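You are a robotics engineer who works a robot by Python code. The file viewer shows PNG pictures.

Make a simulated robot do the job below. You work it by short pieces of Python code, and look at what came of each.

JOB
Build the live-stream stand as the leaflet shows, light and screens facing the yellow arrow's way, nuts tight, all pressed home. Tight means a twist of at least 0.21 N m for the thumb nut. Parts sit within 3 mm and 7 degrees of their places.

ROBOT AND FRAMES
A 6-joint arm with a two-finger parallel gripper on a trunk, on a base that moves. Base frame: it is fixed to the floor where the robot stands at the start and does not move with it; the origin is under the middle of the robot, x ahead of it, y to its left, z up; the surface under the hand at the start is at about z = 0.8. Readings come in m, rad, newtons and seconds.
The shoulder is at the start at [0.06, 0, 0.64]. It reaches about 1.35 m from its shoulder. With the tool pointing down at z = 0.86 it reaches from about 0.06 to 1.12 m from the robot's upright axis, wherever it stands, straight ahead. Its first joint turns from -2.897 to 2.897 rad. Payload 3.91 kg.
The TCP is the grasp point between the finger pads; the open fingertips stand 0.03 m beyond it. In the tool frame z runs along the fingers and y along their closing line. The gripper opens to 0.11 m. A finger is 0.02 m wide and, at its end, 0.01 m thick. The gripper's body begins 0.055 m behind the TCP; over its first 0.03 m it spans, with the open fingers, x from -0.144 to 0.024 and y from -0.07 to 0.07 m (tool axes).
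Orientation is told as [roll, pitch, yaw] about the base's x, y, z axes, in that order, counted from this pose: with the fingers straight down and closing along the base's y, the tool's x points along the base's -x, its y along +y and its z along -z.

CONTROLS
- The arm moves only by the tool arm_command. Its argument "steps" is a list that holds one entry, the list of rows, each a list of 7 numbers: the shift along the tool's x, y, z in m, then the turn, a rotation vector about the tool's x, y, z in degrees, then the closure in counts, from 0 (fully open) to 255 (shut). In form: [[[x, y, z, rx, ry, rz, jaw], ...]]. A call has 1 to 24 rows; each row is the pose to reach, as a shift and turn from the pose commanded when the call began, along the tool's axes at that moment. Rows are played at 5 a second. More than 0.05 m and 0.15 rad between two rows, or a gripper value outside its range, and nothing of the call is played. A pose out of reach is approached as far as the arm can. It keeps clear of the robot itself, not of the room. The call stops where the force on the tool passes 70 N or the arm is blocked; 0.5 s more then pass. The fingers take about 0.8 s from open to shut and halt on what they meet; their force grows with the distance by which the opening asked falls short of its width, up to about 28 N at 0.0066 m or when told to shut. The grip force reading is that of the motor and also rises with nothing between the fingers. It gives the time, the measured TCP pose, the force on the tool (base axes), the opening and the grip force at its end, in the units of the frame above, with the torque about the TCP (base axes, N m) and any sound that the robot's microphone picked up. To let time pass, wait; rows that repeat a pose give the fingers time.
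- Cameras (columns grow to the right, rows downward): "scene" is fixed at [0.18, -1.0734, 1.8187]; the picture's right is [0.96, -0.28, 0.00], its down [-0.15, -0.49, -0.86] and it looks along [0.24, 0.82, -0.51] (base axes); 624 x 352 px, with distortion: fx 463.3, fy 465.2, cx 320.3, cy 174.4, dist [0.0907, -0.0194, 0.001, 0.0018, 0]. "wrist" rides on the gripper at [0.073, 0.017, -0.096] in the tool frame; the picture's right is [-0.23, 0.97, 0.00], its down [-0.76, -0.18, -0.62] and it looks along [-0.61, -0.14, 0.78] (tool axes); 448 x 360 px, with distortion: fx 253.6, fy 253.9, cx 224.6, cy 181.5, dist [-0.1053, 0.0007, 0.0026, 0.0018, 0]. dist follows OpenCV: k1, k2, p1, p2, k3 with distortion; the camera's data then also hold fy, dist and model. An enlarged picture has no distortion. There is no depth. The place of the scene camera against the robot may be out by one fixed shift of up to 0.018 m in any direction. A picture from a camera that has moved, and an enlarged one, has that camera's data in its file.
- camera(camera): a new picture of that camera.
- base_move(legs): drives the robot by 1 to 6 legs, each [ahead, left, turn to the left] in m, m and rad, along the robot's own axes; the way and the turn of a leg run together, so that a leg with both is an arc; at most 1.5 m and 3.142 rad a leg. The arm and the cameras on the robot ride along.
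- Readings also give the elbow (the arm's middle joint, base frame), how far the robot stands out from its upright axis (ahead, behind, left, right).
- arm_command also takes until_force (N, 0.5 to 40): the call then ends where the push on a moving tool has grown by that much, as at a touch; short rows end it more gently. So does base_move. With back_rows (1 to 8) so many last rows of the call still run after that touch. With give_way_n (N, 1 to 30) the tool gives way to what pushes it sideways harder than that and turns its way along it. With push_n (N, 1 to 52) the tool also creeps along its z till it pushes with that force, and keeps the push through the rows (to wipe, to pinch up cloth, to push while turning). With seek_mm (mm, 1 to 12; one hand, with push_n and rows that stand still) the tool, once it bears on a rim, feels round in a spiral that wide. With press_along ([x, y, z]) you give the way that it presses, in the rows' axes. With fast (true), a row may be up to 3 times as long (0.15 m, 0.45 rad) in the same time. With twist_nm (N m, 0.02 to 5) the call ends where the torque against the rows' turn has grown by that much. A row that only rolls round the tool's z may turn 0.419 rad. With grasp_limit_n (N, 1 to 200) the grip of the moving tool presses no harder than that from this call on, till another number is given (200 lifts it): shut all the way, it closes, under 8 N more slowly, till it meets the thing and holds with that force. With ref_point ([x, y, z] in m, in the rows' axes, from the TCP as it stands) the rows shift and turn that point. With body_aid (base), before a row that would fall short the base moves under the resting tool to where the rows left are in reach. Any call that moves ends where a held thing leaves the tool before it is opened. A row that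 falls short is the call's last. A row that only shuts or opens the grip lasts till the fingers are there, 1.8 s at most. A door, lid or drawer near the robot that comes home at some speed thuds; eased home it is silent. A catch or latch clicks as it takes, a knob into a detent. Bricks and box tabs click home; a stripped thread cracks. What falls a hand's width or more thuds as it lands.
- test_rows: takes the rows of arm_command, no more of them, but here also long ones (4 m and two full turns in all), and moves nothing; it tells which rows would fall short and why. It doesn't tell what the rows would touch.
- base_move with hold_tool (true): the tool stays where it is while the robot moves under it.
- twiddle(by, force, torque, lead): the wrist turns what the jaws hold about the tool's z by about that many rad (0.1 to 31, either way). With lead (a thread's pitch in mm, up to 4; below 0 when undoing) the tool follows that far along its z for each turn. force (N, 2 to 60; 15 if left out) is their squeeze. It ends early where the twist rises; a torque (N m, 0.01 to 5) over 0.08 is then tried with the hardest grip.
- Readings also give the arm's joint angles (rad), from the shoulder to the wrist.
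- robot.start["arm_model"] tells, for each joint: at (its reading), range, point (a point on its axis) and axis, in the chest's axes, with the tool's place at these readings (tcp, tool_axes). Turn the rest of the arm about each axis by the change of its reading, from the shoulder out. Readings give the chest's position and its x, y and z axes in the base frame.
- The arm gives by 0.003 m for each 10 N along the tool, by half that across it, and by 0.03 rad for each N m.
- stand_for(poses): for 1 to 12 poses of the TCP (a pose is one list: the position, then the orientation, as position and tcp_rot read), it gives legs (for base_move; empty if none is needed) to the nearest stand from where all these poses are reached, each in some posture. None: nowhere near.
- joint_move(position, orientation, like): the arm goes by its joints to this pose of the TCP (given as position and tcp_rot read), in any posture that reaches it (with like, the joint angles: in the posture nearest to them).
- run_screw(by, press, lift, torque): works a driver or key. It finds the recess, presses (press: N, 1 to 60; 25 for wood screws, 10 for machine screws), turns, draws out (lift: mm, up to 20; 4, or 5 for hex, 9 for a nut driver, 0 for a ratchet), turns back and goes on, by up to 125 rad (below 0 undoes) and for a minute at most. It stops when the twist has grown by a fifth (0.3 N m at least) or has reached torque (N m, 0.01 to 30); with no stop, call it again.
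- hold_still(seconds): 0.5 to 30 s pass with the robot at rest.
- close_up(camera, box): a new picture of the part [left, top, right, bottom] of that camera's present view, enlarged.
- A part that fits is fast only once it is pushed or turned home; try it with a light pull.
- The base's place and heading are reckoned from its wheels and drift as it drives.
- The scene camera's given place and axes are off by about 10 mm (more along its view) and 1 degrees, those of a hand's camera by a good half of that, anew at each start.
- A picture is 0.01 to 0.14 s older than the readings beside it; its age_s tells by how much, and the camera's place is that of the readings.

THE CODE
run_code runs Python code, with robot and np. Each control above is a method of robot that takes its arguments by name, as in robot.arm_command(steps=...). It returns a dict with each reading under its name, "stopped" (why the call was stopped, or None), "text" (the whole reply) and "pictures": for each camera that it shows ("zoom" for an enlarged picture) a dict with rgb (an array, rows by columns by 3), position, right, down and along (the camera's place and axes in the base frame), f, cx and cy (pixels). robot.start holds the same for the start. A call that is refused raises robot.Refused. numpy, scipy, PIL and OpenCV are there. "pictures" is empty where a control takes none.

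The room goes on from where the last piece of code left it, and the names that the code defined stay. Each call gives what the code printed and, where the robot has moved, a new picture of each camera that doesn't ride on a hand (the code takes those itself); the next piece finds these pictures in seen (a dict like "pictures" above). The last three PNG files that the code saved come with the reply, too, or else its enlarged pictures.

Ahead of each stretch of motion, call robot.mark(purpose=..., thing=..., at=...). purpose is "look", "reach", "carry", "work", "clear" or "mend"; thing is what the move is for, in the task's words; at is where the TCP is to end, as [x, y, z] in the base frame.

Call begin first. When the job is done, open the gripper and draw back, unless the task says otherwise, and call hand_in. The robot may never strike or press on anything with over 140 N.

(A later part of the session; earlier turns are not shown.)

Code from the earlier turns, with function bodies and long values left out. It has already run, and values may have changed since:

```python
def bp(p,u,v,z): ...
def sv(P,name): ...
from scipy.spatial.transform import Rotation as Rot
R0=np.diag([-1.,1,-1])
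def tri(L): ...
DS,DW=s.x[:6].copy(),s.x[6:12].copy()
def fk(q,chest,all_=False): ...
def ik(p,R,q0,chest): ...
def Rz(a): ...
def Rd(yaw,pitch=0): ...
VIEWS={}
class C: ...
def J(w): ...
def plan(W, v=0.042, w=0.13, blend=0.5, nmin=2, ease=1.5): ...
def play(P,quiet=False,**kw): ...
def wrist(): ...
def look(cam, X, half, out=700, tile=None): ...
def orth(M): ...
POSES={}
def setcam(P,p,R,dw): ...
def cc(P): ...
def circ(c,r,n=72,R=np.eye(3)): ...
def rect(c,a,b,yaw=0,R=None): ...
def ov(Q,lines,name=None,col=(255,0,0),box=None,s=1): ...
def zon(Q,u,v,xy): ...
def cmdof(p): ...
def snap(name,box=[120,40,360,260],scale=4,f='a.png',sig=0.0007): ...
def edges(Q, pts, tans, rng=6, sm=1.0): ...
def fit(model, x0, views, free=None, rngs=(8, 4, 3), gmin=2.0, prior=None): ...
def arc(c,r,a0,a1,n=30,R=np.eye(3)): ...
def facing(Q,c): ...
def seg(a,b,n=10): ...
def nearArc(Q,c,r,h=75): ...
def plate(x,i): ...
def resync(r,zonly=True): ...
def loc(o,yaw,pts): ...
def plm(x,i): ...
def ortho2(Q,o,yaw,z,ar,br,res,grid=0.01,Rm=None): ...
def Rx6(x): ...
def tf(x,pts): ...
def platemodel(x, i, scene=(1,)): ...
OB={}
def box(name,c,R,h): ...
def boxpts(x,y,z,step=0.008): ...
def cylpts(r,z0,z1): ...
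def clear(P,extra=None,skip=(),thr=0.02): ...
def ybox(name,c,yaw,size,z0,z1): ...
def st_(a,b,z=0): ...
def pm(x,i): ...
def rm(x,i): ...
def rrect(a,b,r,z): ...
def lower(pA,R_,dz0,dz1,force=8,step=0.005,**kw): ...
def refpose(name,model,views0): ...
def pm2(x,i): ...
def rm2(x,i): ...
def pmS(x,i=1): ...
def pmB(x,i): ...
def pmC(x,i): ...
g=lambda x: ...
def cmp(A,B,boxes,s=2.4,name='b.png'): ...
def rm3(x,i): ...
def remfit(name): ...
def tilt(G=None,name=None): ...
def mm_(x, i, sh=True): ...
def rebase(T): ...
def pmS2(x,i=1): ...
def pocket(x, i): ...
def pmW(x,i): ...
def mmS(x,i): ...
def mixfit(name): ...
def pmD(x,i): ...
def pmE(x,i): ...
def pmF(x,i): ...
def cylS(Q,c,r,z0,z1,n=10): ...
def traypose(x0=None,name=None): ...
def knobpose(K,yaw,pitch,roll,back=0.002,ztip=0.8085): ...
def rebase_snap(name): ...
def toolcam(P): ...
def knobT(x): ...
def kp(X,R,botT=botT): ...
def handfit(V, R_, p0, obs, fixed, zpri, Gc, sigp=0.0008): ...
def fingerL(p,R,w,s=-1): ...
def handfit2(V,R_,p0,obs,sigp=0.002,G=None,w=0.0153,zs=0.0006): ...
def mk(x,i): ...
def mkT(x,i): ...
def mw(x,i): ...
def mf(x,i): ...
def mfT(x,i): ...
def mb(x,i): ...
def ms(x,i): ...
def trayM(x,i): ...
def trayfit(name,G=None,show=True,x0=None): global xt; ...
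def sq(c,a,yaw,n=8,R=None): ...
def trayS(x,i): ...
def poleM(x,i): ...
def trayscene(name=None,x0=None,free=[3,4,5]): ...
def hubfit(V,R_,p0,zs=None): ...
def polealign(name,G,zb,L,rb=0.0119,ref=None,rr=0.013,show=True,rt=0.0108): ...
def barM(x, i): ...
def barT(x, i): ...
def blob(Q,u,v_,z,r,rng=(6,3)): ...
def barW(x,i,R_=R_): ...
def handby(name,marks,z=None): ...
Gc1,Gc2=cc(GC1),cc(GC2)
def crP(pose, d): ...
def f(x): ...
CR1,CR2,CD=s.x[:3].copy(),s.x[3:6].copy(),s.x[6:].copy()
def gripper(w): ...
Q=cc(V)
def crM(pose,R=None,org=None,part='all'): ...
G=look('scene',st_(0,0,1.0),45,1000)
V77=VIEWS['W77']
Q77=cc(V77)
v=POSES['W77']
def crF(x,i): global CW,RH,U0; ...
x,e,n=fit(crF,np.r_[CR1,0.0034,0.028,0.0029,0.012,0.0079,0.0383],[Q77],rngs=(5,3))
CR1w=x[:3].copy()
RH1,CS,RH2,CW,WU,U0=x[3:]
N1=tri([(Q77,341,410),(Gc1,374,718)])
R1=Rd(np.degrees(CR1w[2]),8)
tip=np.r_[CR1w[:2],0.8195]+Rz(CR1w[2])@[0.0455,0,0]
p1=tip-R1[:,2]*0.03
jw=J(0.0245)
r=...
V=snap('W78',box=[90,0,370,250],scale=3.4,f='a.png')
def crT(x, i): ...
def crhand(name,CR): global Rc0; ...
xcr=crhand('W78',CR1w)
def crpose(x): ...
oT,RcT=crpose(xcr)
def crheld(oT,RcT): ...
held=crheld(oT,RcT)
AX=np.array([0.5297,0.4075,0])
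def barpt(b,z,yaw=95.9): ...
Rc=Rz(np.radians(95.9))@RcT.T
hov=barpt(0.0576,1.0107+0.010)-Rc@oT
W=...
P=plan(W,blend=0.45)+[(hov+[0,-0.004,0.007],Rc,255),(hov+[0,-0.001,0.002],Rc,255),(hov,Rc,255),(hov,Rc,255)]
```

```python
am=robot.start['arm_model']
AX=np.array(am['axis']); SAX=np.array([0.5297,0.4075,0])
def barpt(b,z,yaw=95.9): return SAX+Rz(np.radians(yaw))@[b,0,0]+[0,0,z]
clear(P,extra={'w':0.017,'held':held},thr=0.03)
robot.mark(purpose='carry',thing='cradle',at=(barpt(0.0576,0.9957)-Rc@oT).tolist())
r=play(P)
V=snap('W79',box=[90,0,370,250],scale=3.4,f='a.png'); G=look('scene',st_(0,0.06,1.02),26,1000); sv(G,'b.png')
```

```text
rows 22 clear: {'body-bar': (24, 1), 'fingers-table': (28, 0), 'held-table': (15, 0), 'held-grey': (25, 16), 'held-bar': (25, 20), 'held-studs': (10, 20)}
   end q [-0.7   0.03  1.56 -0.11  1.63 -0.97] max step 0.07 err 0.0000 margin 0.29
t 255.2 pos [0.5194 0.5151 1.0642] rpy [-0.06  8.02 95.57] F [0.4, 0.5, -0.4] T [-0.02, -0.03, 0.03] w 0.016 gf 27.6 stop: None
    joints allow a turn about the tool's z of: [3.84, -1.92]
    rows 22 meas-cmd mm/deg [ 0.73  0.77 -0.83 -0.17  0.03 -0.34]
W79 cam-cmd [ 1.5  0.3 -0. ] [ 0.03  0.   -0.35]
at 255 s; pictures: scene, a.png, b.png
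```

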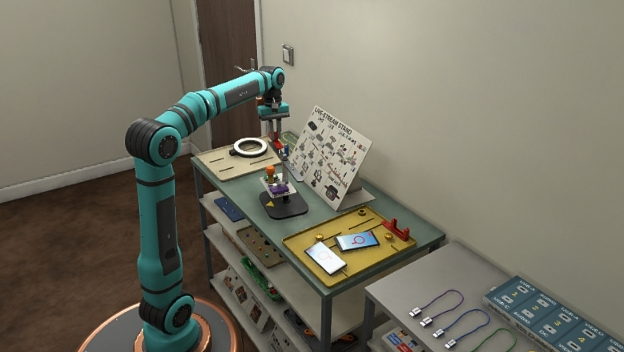

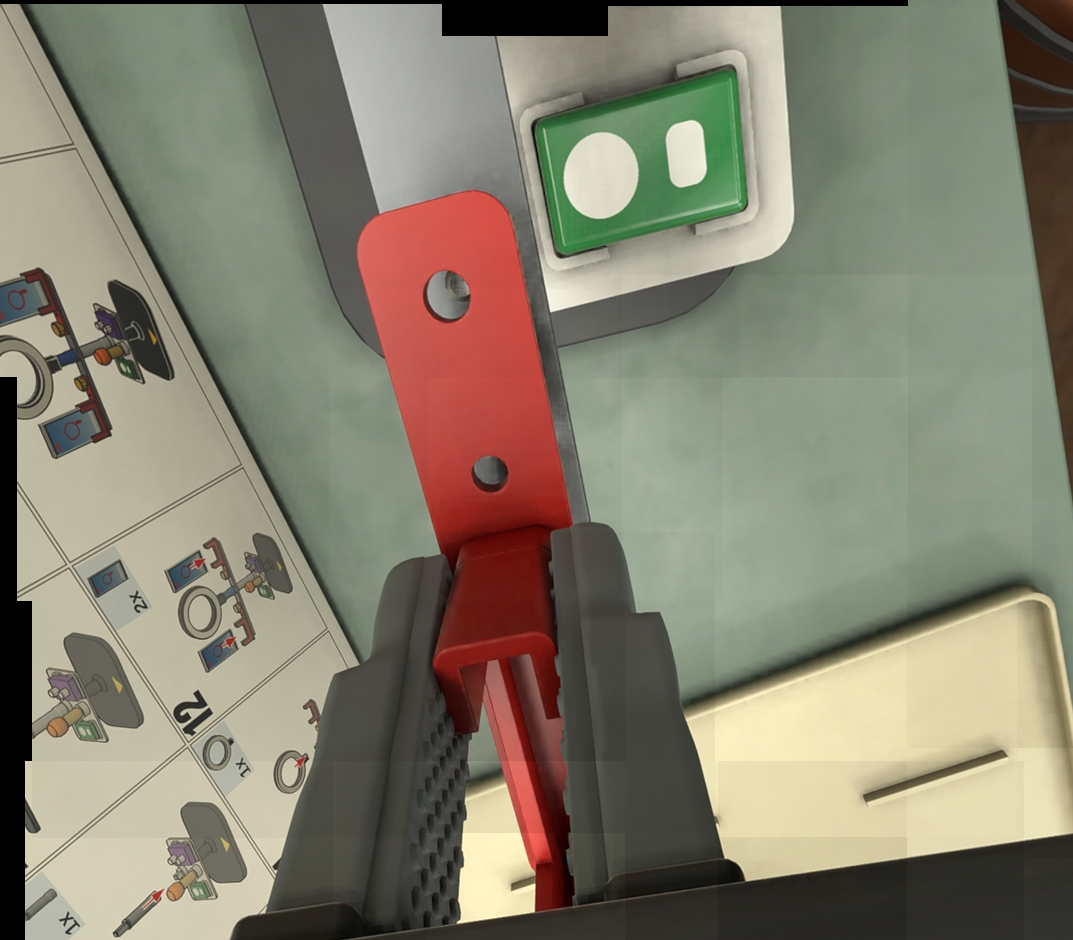

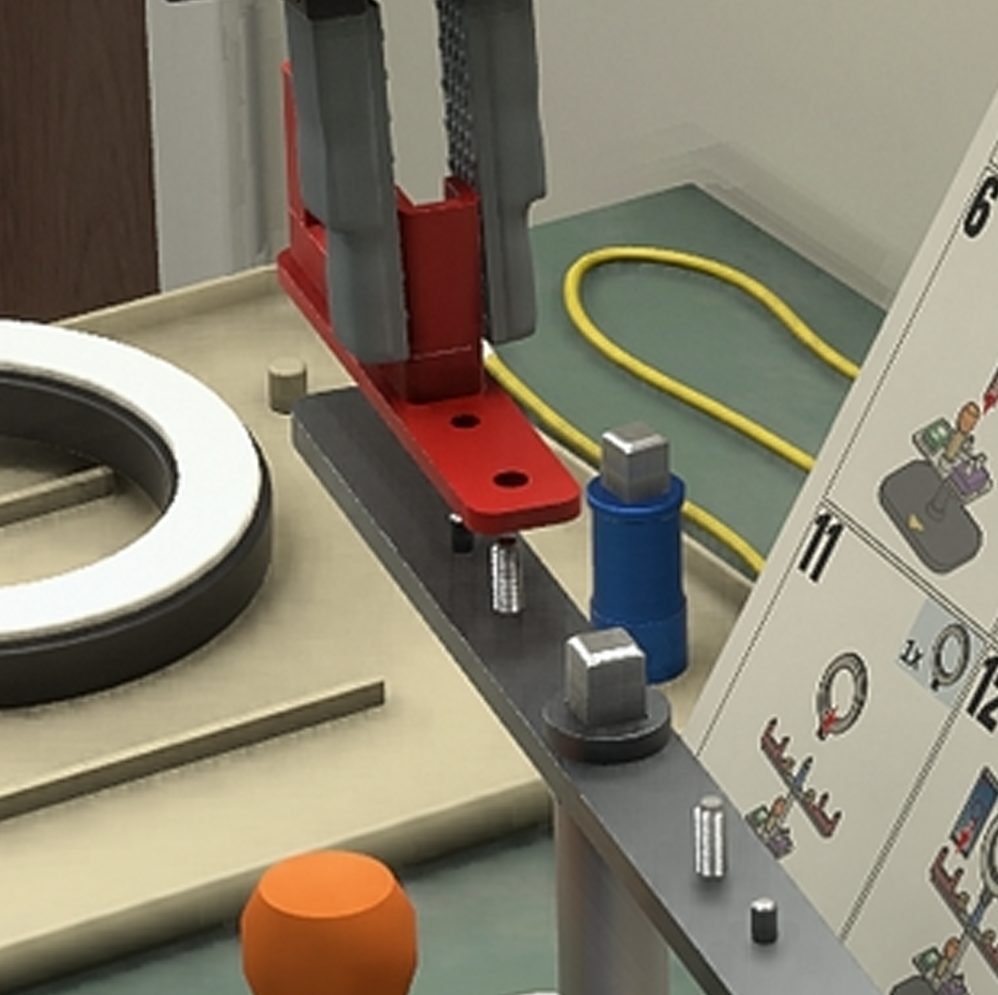

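```python
G79=cc(G); V79=VIEWS['W79']; v=POSES['W79']
def barS(x,i,Q=None):
    # x: hub axis xy, bar top z, yaw, tilt (left end up), twist
    R=Rz(x[3])@Rot.from_rotvec([x[5],-x[4],0]).as_matrix(); c=np.array(x[:3]); f=lambda a,b,z=0:c+R@[a,b,z]
    return R,c,f
def barG(x,i):
    R,c,f=barS(x,i)
    if i==0: return [seg(f(0.025,0.013,-0.008),f(0.15,0.013,-0.008),25),seg(f(-0.09,0.013,-0.008),f(-0.02,0.013,-0.008),14),seg(f(0.02,-0.013),f(0.06,-0.013),8),seg(f(-0.08,-0.013),f(-0.02,-0.013),12),seg(f(0.164,-0.007),f(0.164,0.006),4)]+cylS(G79,f(0.0576,0),0.003,x[2]+0.002,x[2]+0.012,5)+cylS(G79,f(-0.0576,0),0.003,x[2]+0.002,x[2]+0.012,5)+[nearArc(G79,f(0,0,0.0058),0.0124,70)]
    return [seg(f(0.016,0.013),f(0.04,0.013),10),seg(f(0.016,-0.013),f(0.04,-0.013),10),seg(f(0.07,0.013),f(0.095,0.013),10)]
ph=handby('W79',['btn']); Q=setcam(V79,ph,v['R'],DW)
xB,e,n=fit(barG,[0.5297,0.4075,0.9957,np.radians(95.9),0,0],[G79,Q],free=[0,2,3,4],rngs=(6,3)); print(xB[:3],np.degrees(xB[3:]),e)
xcr2,e,n=fit(crT,xcr,[toolcam(V79)],free=[0,1,2,5],rngs=(4,3)); print(xcr2[:3],np.degrees(xcr2[3:]))
R,c,f=barS(xB,0); stud=f(0.0576,0,0.015); pin=f(0.0856,0,0.008)
oT,RcT=crpose(xcr2); hole=ph+v['R']@oT; hole2=ph+v['R']@(oT+RcT@[CS,0,0]); print('hole-stud',(hole-stud)*1000,'small-pin',(hole2-pin)*1000)
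top=v['R']@RcT@[0,0,CD[0]]
ov(G79,barG(xB,0)+[circ(hole+top,RH1),circ(hole2+top,RH2),circ(stud,0.003),circ(pin,0.0025)],'b.png',box=[250,330,850,990],s=1.5)
ov(Q,barG(xB,1)+[circ(stud,0.003),circ(pin,0.0025),circ(hole,RH1)],'a.png',box=[330,150,630,540],s=2.6)
```

```text
shifts [[0.34, 0.52]]
[0.5298 0.4075 0.9959] [96.0465  0.5022  0.    ] 0.6120343072372826
[0.0439 0.0001 0.0464] [0.     0.     0.2064]
hole-stud [1.2136 1.1328 8.8099] small-pin [ 1.4979  1.0887 15.5327]
at 255 s; pictures: b.png, a.png
```

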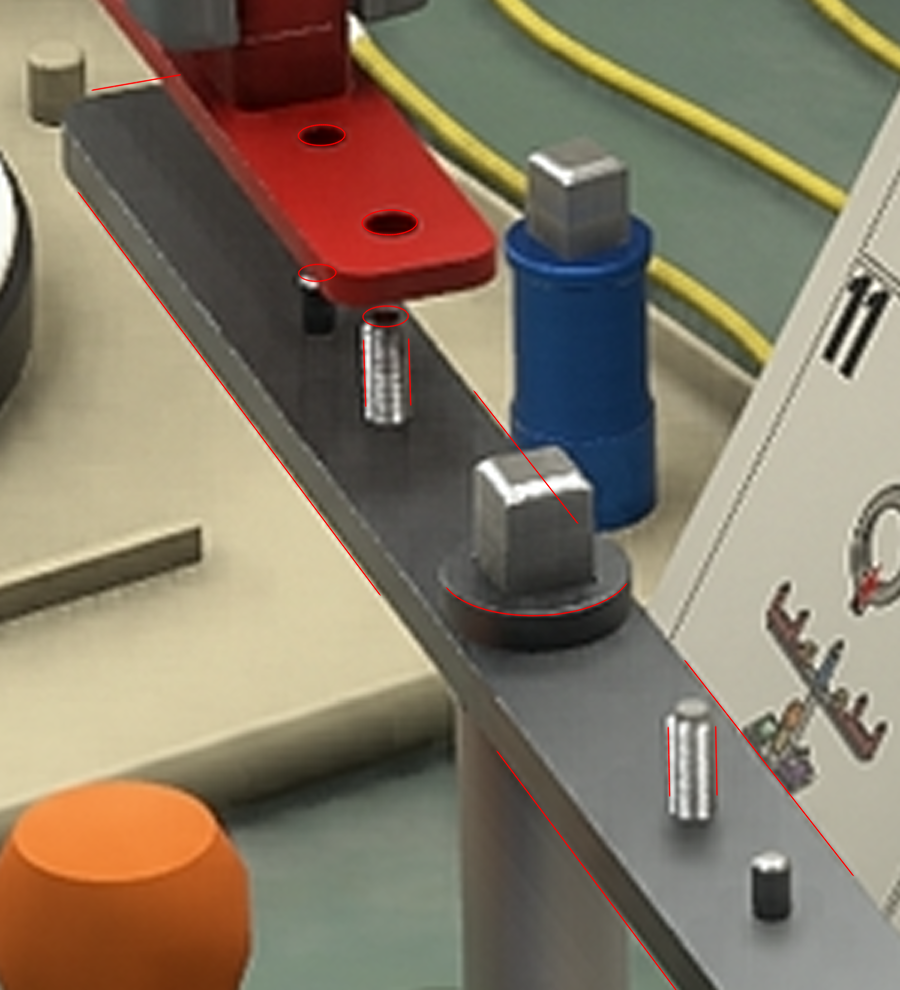

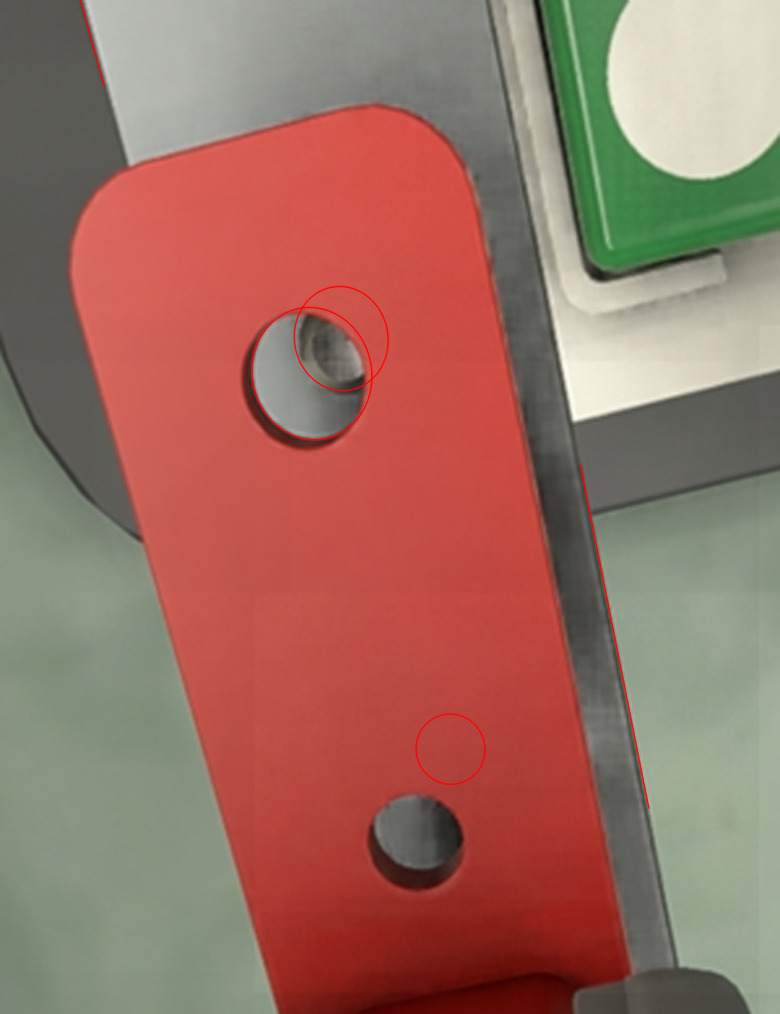

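```python
C.p=ph.copy(); C.R=orth(C.R*0+v['R'])
stud=stud+[-0.0002,0,0]
Rc=Rz(xB[3])@RcT.T
tg=stud+[0.0003,0.0003,0.0016]-Rc@oT
P=plan([(tg,Rc,255)],v=0.006,blend=0,ease=1); r=play(P+[P[-1]])
def crcheck(name,stud,pin,marks=['btn']):
    V=snap(name,box=[90,0,370,250],scale=3.4,f=None); v=POSES[name]
    ph=handby(name,marks,C.p[2]) if marks else C.p; Q=setcam(V,ph,v['R'],DW)
    hole=ph+v['R']@oT; hole2=ph+v['R']@(oT+RcT@[CS,0,0]); print('hole-stud',np.round((hole-stud)*1000,2),'small-pin',np.round((hole2-pin)*1000,2),'ph-cmd',np.round((ph-C.p)*1000,2))
    ov(Q,[circ(stud,0.003),circ(pin,0.0025),circ(hole,RH1)],'a.png',box=[330,150,630,540],s=2.6); return ph
ph=crcheck('W80',stud,pin)
```

```text
t 256.1 pos [0.517  0.5149 1.0566] rpy [-0.06  7.96 96.2 ] F [0.6, 0.0, -0.7] T [0.0, 0.01, 0.0] w 0.016 gf 28.2 stop: None
    joints allow a turn about the tool's z of: [3.84, -1.92]
    rows 4 meas-cmd mm/deg [-1.51  0.45 -0.84 -0.11  0.02  0.07]
W80 cam-cmd [ 0.3  0.1 -0.3] [-0.03 -0.06 -0.  ]
shifts [[0.07, -0.28]]
hole-stud [-0.18  0.23  1.66] small-pin [-0.38  0.16  8.38] ph-cmd [-0.52 -0.01  0.  ]
at 256 s; pictures: scene, a.png
```

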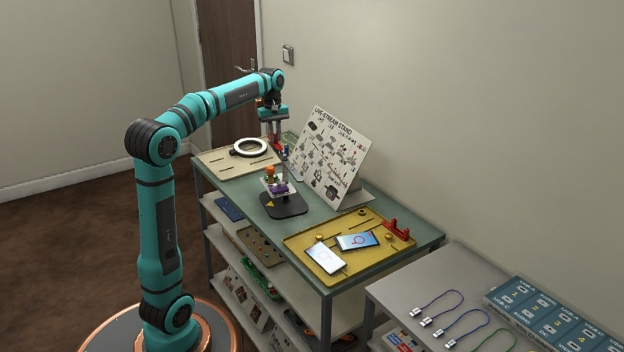

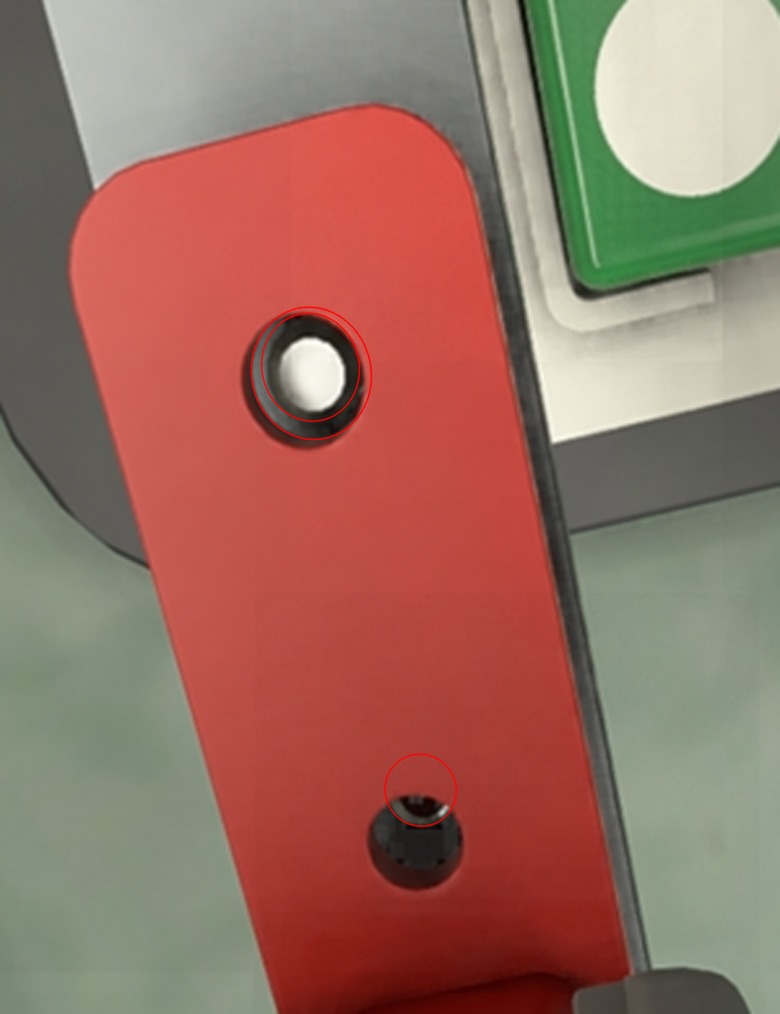

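```python
p0=C.p.copy()
r=play([(p0+[0.0001,0,-d],Rc,255) for d in [0.0015,0.003,0.005,0.007,0.0085,0.010,0.012,0.014,0.0152,0.016,0.0167,0.0173,0.018]],until_force=2.5)
if r['stopped']: print(resync(r,True),'dz',p0[2]-C.p[2])
V=snap('W81',box=[90,0,370,250],scale=3.4,f='a.png'); G=look('scene',st_(0,0.06,1.02),26,1000); Gc=cc(G)
ov(Gc,barG(xB,0),'b.png')
```

```text
t 259.1 pos [0.5169 0.514  1.0412] rpy [-0.11  8.08 96.14] F [0.8, -1.0, 0.4] T [-0.04, -0.05, 0.03] w 0.016 gf 27.8 stop: stopped in row 13: the force on the tool changed by as much as was asked; the commanded pose now lies on the row's line, as far along as the tool got
    joints allow a turn about the tool's z of: [3.84, -1.92] | stopped in row 13: the force on the tool changed by as much as was asked; the commanded pose now lies on the row's line, as far along as the tool got
    rows 13 meas-cmd mm/deg [-1.71 -0.45  1.76 -0.22 -0.05  0.02]
[0.5172 0.5145 1.0412] dz 0.01637965060184965
W81 cam-cmd [-1.1  0.5  0.1] [-0.16 -0.2  -0.07]
at 259 s; pictures: scene, a.png, b.png
```

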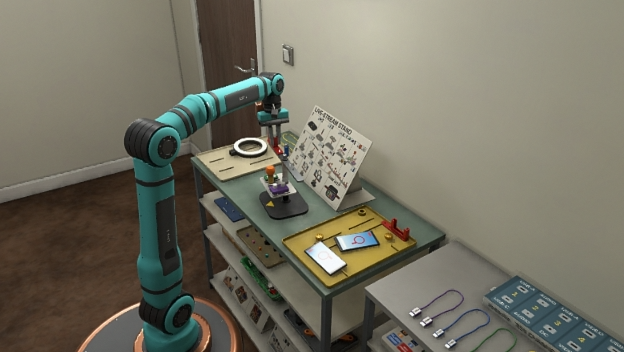

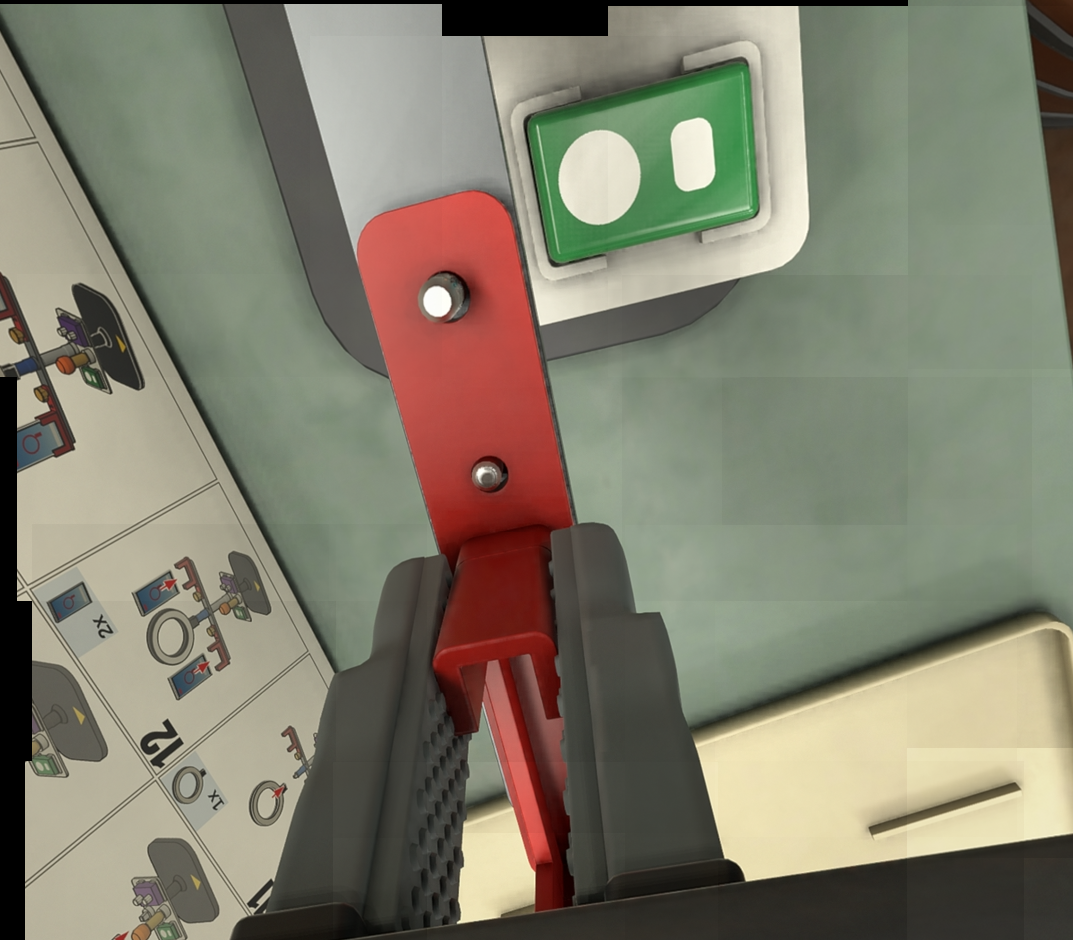

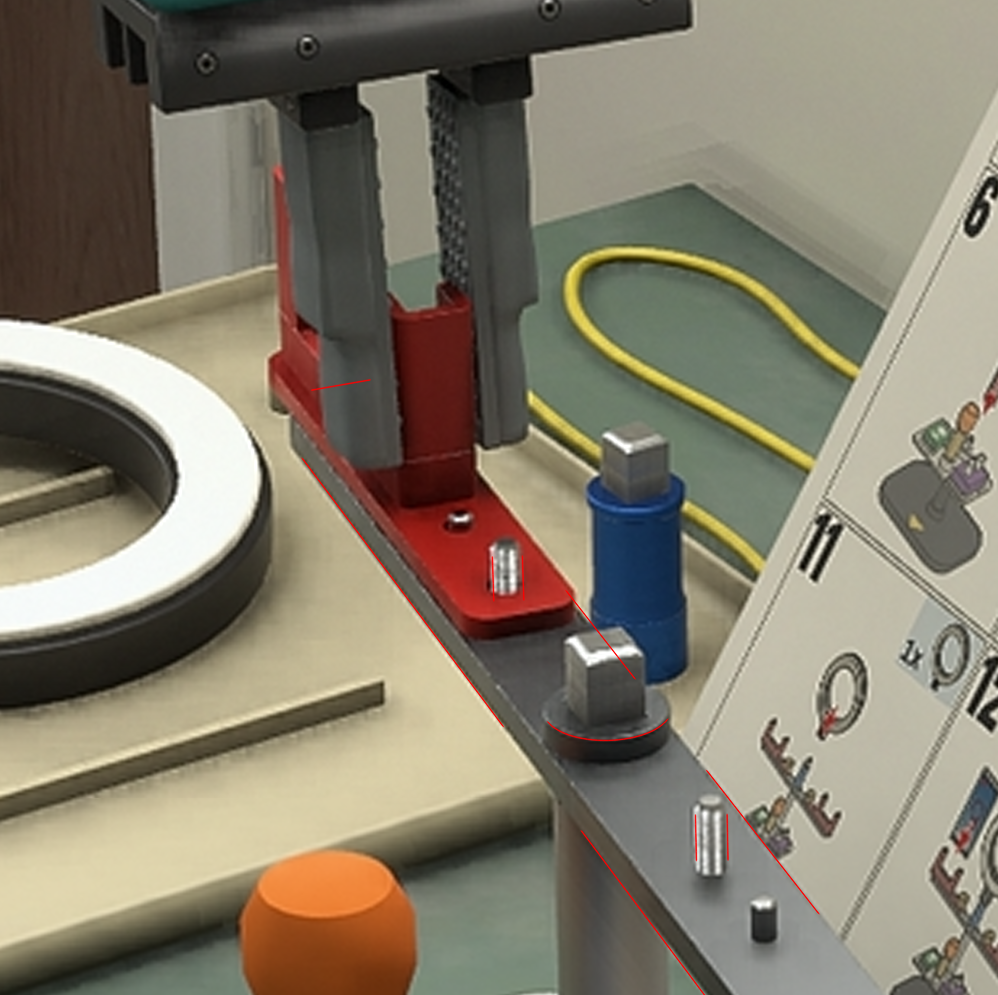

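```python
resync(r,False)
OB['crL']=(barpt(0.0576+0.0785,1.02),Rz(np.radians(96)),np.array([0.041,0.0085,0.0235]))
robot.mark(purpose='clear',thing='cradle',at=(C.p+[0,0,0.045]).tolist())
r=play([(C.p,C.R,J(0.028))])
R2=Rd(np.degrees(CR2[2]),5); tip=np.r_[CR2[:2],0.8195]+Rz(CR2[2])@[0.0455,0,0]; p2=tip-R2[:,2]*0.03; hov=p2+[0,0,0.043]; jw=J(0.028)
W=[(C.p+[0,0,0.052],None,jw),([0.62,0.31,1.11],Rd(25,5),jw),([0.81,0.13,1.0],Rd(-55,5),jw),(hov+[-0.004,0,0.018],R2,jw)]
P=plan(W,blend=0.4,w=0.14)+[(hov+[-0.001,0,0.008],R2,jw),(hov+[0,0,0.002],R2,jw),(hov,R2,jw),(hov,R2,jw)]; clear(P+[(p2,R2,jw)],thr=0.035)
```

```text
t 259.7 pos [0.5165 0.515  1.0408] rpy [-0.11  8.08 96.14] F [-0.2, -1.2, 1.1] T [0.0, 0.02, 0.01] w 0.0281 gf 0.1 stop: None
    mean force: [0.51, -0.6, -0.04] | joints allow a turn about the tool's z of: [3.84, -1.92]
    rows 1 meas-cmd mm/deg [-0.56  0.37 -0.26 -0.22 -0.05  0.02]
rows 30 clear: {'fingers-table': (15, 29), 'fingers-cradle2': (3, 29), 'fingers-bar': (28, 0), 'fingers-crL': (4, 0)}
   end q [0.06 0.41 1.45 0.08 1.31 1.21] max step 0.12 err 0.0000 margin 0.28
at 260 s; pictures: scene
```

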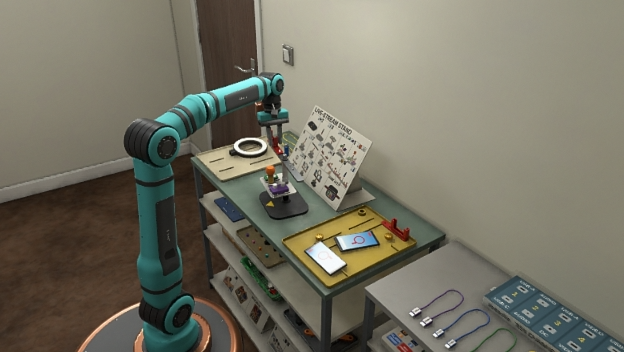

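```python
P1=plan(W,blend=0.4,w=0.147,v=0.046); print(len(P1))
P=P1+[(hov+[-0.001,0,0.008],R2,jw),(hov+[0,0,0.002],R2,jw),(hov,R2,jw),(hov,R2,jw)]; clear(P,thr=0.02)
robot.mark(purpose='reach',thing='cradle',at=p2.tolist())
r=play(P)
V=snap('W82',box=[90,0,370,250],scale=3.4,f=None); Q=cc(V); v=POSES['W82']
x,e,n=fit(crF,np.r_[CR2,RH1,CS,RH2,CW,WU,U0],[Q],free=[0,1,2],rngs=(10,5,3)); print(x[:2],np.degrees(x[2]),e); CR2w=x[:3].copy()
ov(Q,crF(x,0),'a.png')
G=look('scene',st_(0,0.0,1.02),45,1000); sv(G,'b.png')
```

```text
23
rows 27 clear: {'fingers-cradle2': (8, 25), 'fingers-crL': (4, 0)}
   end q [0.06 0.4  1.39 0.08 1.38 1.22] max step 0.13 err 0.0000 margin 0.28
t 266.6 pos [0.8622 0.1191 0.8926] rpy [  0.34   5.1  -73.85] F [0.7, 0.3, -0.5] T [0.0, 0.0, 0.02] w 0.0281 gf 0.0 stop: None
    joints allow a turn about the tool's z of: [1.745, -4.189]
    rows 27 meas-cmd mm/deg [ 2.77  0.97  0.21  0.19 -0.3   0.09]
W82 cam-cmd [2.5 0.1 1. ] [ 0.09 -0.19  0.13]
[0.8463 0.1651] -73.8623201389671 0.25118628254794256
at 267 s; pictures: scene, a.png, b.png
```

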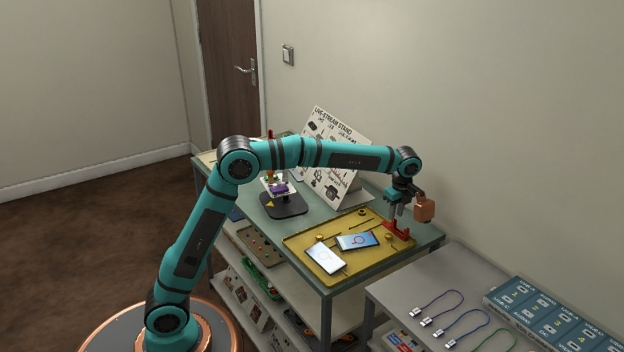

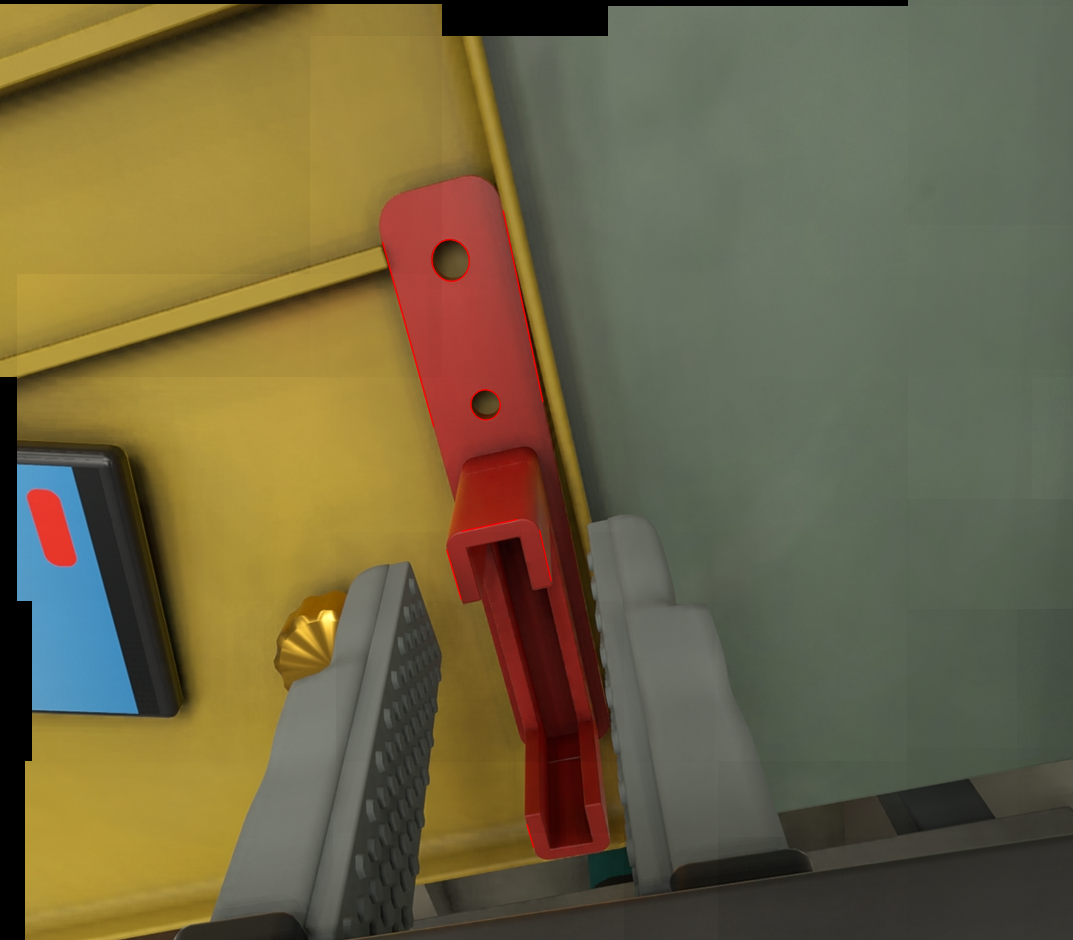

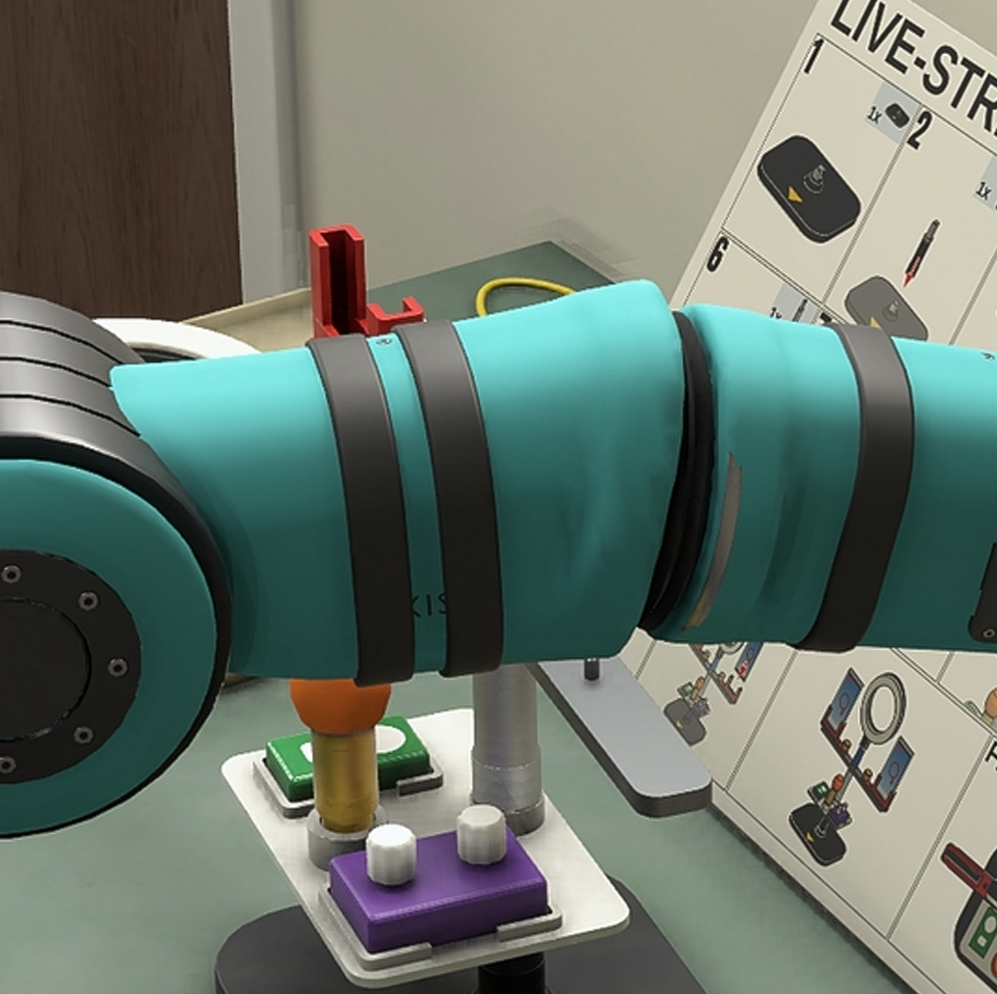

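```python
C.p=v['p']-[0.0008,0,0]; C.R=orth(C.R+v['R'])
R2=Rd(np.degrees(CR2w[2]),5); tip=np.r_[CR2w[:2],0.8195]+Rz(CR2w[2])@[0.0455,0,0]; p2=tip-R2[:,2]*0.03; jw=J(0.0255)
P=[(p2+[0,0,z],R2,jw) for z in (0.039,0.032,0.022,0.012,0.005,0.001,0,0)]
r=play(P,until_force=4)
if r['stopped']: print(resync(r))
else: r=play([(p2,R2,255)])
V=snap('W83',box=[90,0,370,250],scale=3.4,f='a.png')
xcr=crhand('W83',CR2w); oT,RcT=crpose(xcr)
def armclear(P,names=None,rad=0.068):
    ch=(np.array(C.last['chest position']),np.eye(3)); q=np.array(C.last['joint angles']); best={}
    for k,(p,R,j) in enumerate(P):
        q,e=ik(p,R,q,ch); pts=fk(q,ch,True); A=np.vstack([np.linspace(pts[2],pts[3],8),np.linspace(pts[3],pts[4],20),np.linspace(pts[1],pts[2],20)])
        for n,(c,Rb_,h) in OB.items():
            d=(np.linalg.norm(np.maximum(np.abs((A-c)@Rb_)-h,0),axis=1)).min()-rad
            if d<best.get(n,(9,))[0]: best[n]=(d,k)
    print('arm:',{n:(round(d*1000),k) for n,(d,k) in best.items() if d<0.06})
held=crheld(oT,RcT); del OB['cradle2']
R,c,f=barS(xB,0); stud=f(-0.0576,0,0.015); pin=f(-0.0856,0,0.008)
Rc=Rz(xB[3]-np.pi)@RcT.T; hov=stud+[0,0,0.010]-Rc@oT; print(hov,Rot.from_matrix(Rc@R0.T).as_euler('xyz',degrees=True))
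W=[(C.p+[-0.001,0,0.03],None,255),([0.80,0.125,0.97],None,255),([0.60,0.25,1.095],Rc,255),(hov+[0.008,-0.007,0.013],Rc,255)]
P=plan(W,blend=0.45)+[(hov+[0.003,-0.003,0.007],Rc,255),(hov+[0.001,-0.001,0.002],Rc,255),(hov,Rc,255),(hov,Rc,255)]
clear(P,extra={'w':0.017,'held':held},thr=0.03); armclear(P)
```

```text
t 269.0 pos [0.8598 0.1182 0.8489] rpy [  0.34   5.16 -73.91] F [-0.7, -0.3, -0.3] T [-0.03, -0.03, 0.0] w 0.0252 gf 0.0 stop: None
    joints allow a turn about the tool's z of: [1.745, -4.189]
    rows 8 meas-cmd mm/deg [ 0.11 -0.68 -0.49  0.25 -0.29 -0.08]
t 269.5 pos [0.8599 0.1186 0.8488] rpy [ -0.11   4.87 -73.85] F [-0.3, -0.1, 1.0] T [0.0, 0.0, 0.02] w 0.016 gf 27.9 stop: None
    mean force: [0.17, -0.44, 0.62] | joints allow a turn about the tool's z of: [1.745, -4.189]
    rows 1 meas-cmd mm/deg [ 0.21 -0.28 -0.59 -0.16  0.07  0.02]
W83 cam-cmd [ 1.3 -0.5 -0.1] [-0.2   0.13  0.02]
[ 0.0451 -0.0005  0.0445] [ 0.0453 -0.0001  0.0448] [0.     0.     0.0056] 0.235238596630287
[0.5412 0.3015 1.0657] [ -0.1467   4.8549 -83.943 ]
rows 17 clear: {'fingers-table': (29, 0), 'held-table': (14, 0), 'held-bar': (24, 15), 'held-studs': (9, 15)}
   end q [-0.27 -0.14  1.73  0.08  1.54  1.74] max step 0.07 err 0.0000 margin 0.42
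arm: {}
at 270 s; pictures: scene, a.png
```

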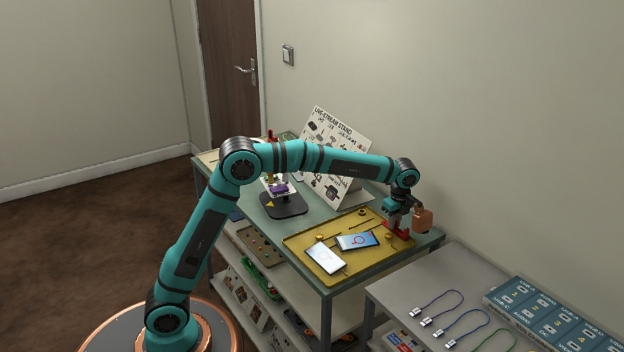

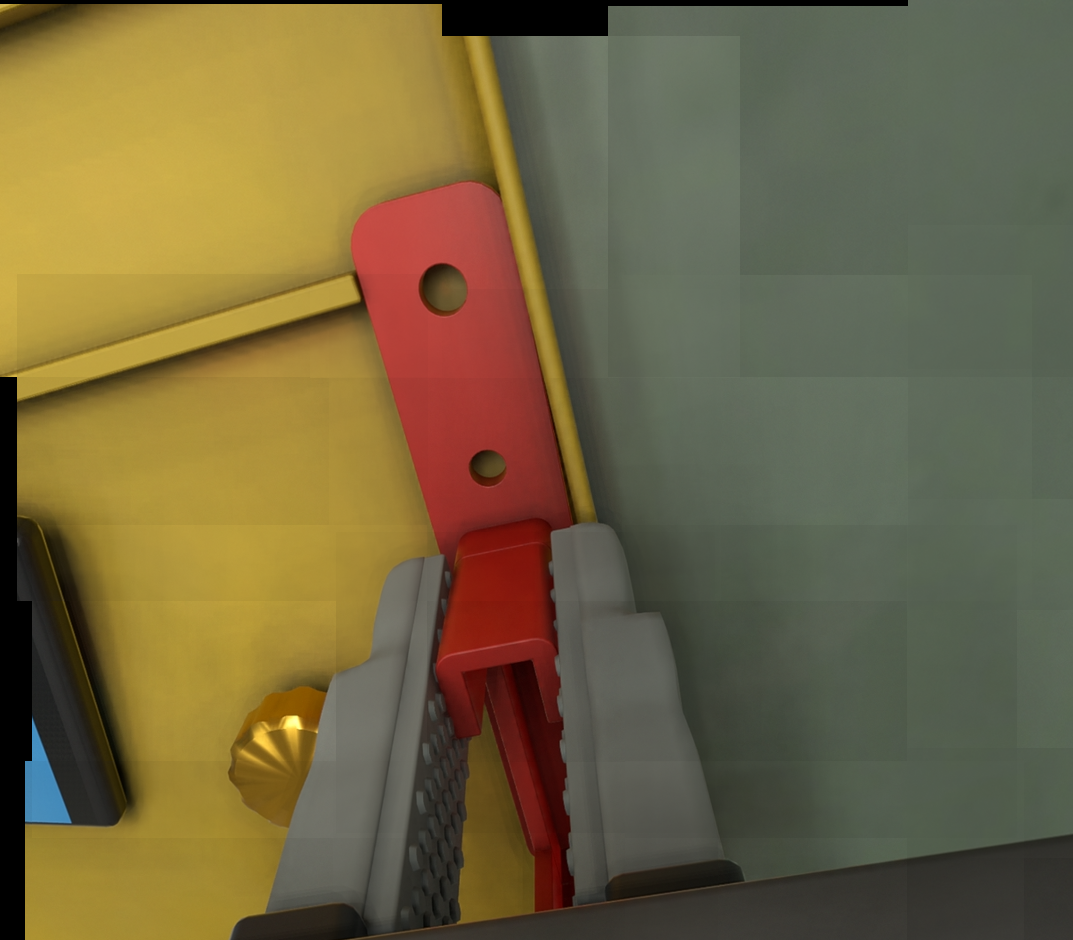

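```python
p0=C.p.copy(); sp=C.p.copy(); P=[(p0+[0,0,0.003],C.R,255),(p0+[0,0,0.012],C.R,255)]
C.p=p0+[0,0,0.012]; W[0]=(p0+[-0.003,0,0.04],None,255); P+=plan(W,blend=0.45); C.p=sp
P+=[(hov+[0.003,-0.003,0.007],Rc,255),(hov+[0.001,-0.001,0.002],Rc,255),(hov,Rc,255),(hov,Rc,255)]
robot.mark(purpose='carry',thing='cradle',at=(hov-[0,0,0.025]).tolist())
r=play(P)
V=snap('W84',box=[90,0,370,250],scale=3.4,f=None); G=look('scene',st_(0,-0.04,1.02),30,1000); Gc=cc(G); v=POSES['W84']
xcr2,e,n=fit(crT,xcr,[toolcam(V)],free=[0,1,2,5],rngs=(4,3)); print(xcr2[:3],np.degrees(xcr2[3:])); oT,RcT=crpose(xcr2)
Q=cc(V); ph=v['p']; hole=ph+v['R']@oT; hole2=ph+v['R']@(oT+RcT@[CS,0,0]); print('hole-stud',(hole-stud)*1000,'small-pin',(hole2-pin)*1000)
top=v['R']@RcT@[0,0,CD[0]]
ov(Gc,barG(xB,0)+[circ(hole+top,RH1),circ(hole2+top,RH2),circ(stud,0.003),circ(pin,0.0025)],'b.png')
ov(Q,[circ(stud,0.003),circ(pin,0.0025),circ(hole,RH1),seg(f(-0.02,0.013),f(-0.1,0.013),8),seg(f(-0.02,-0.013),f(-0.1,-0.013),8)],'a.png',box=[230,0,730,560],s=1.8)
```

```text
t 274.4 pos [0.5412 0.3008 1.0666] rpy [ -0.11   4.81 -83.94] F [-0.4, -0.2, -0.9] T [-0.01, 0.0, 0.0] w 0.016 gf 28.3 stop: None
    joints allow a turn about the tool's z of: [1.222, -4.712]
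    rows 19 meas-cmd mm/deg [ 0.   -0.67  0.93 -0.04 -0.04  0.  ]
W84 cam-cmd [ 2.5 -0.9  1.1] [-0.07  0.17  0.04]
[ 0.0453 -0.      0.0446] [0.     0.     0.0558]
hole-stud [ 1.2363 -0.771  11.1336] small-pin [ 1.227  -0.8226 18.4027]
at 274 s; pictures: scene, b.png, a.png
```

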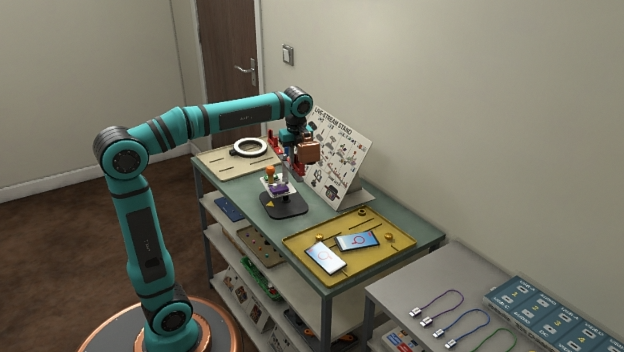

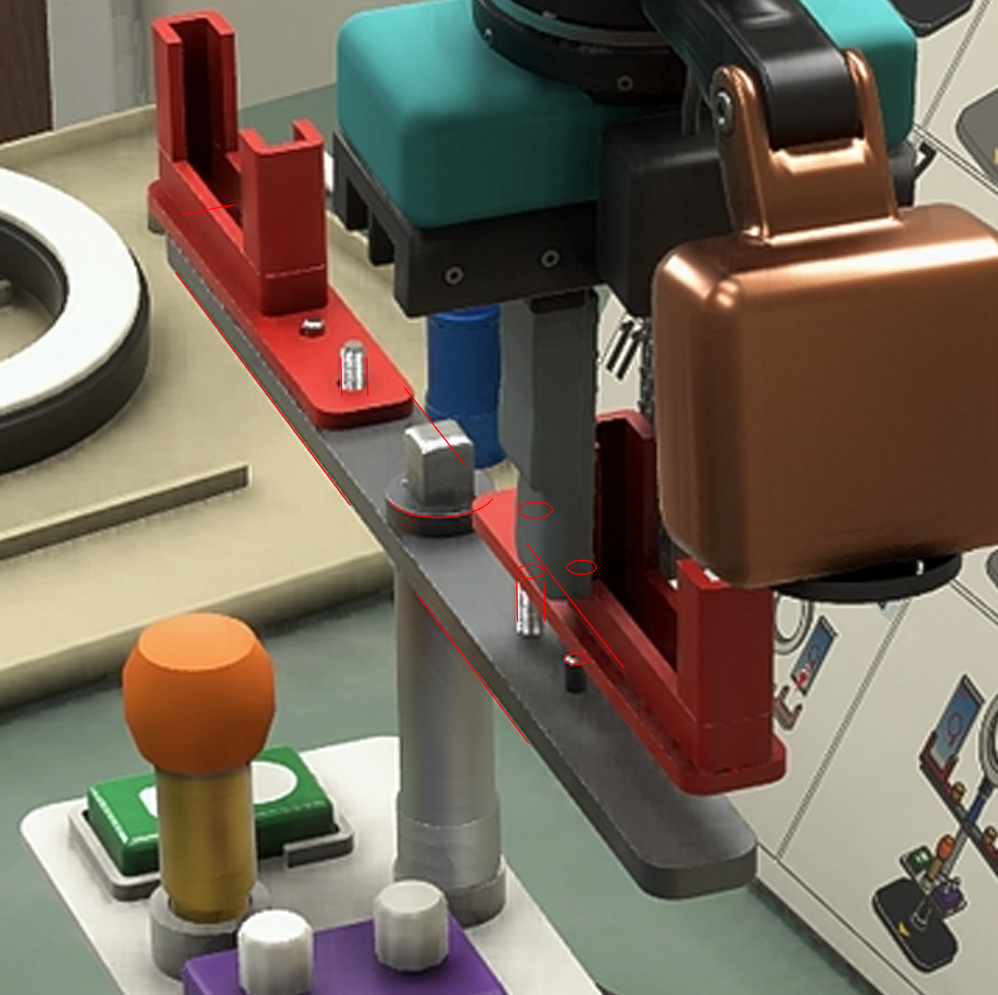

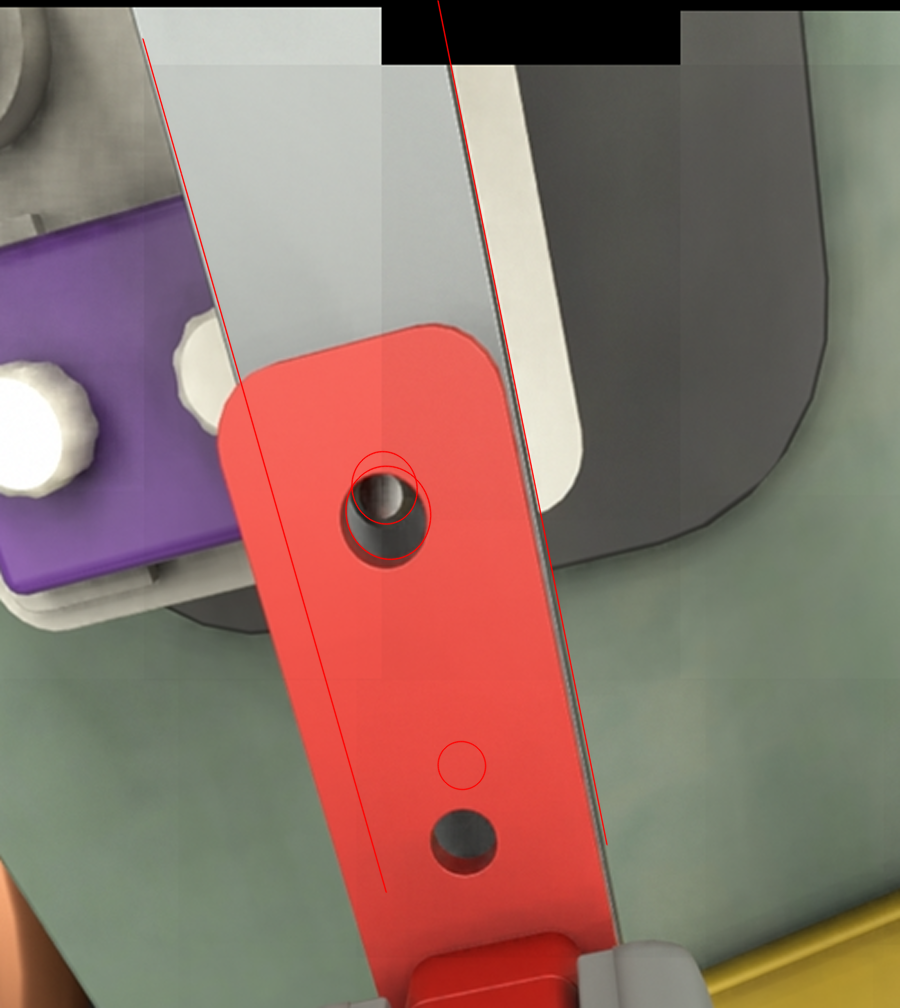

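```python
sa=bp(Q,230+381/1.8,497/1.8,stud[2]); d=sa-stud; print(d*1000)
ph=v['p']-d; C.p=ph+[-0.0003,0,0]; C.R=orth(v['R'])
Rc=Rz(xB[3]-np.pi)@RcT.T; tg=stud+[0,0,0.0018]-Rc@oT
P=plan([(tg,Rc,255)],v=0.006,blend=0,ease=1); r=play(P+[P[-1]])
ph=crcheck('W85',stud,pin,None)
```

```text
[-0.377  -0.7669  0.    ]
t 275.4 pos [0.5392 0.3    1.0576] rpy [ -0.11   4.98 -83.88] F [0.6, -0.5, -0.7] T [0.05, -0.02, 0.0] w 0.016 gf 28.4 stop: None
    joints allow a turn about the tool's z of: [1.222, -4.712]
    rows 4 meas-cmd mm/deg [-1.98 -1.42  0.31  0.13 -0.01  0.01]
W85 cam-cmd [-0.5 -1.7 -0. ] [-0.04  0.16 -0.03]
hole-stud [-0.05  0.04  1.85] small-pin [-0.05 -0.01  9.07] ph-cmd [0. 0. 0.]
at 275 s; pictures: scene, a.png
```

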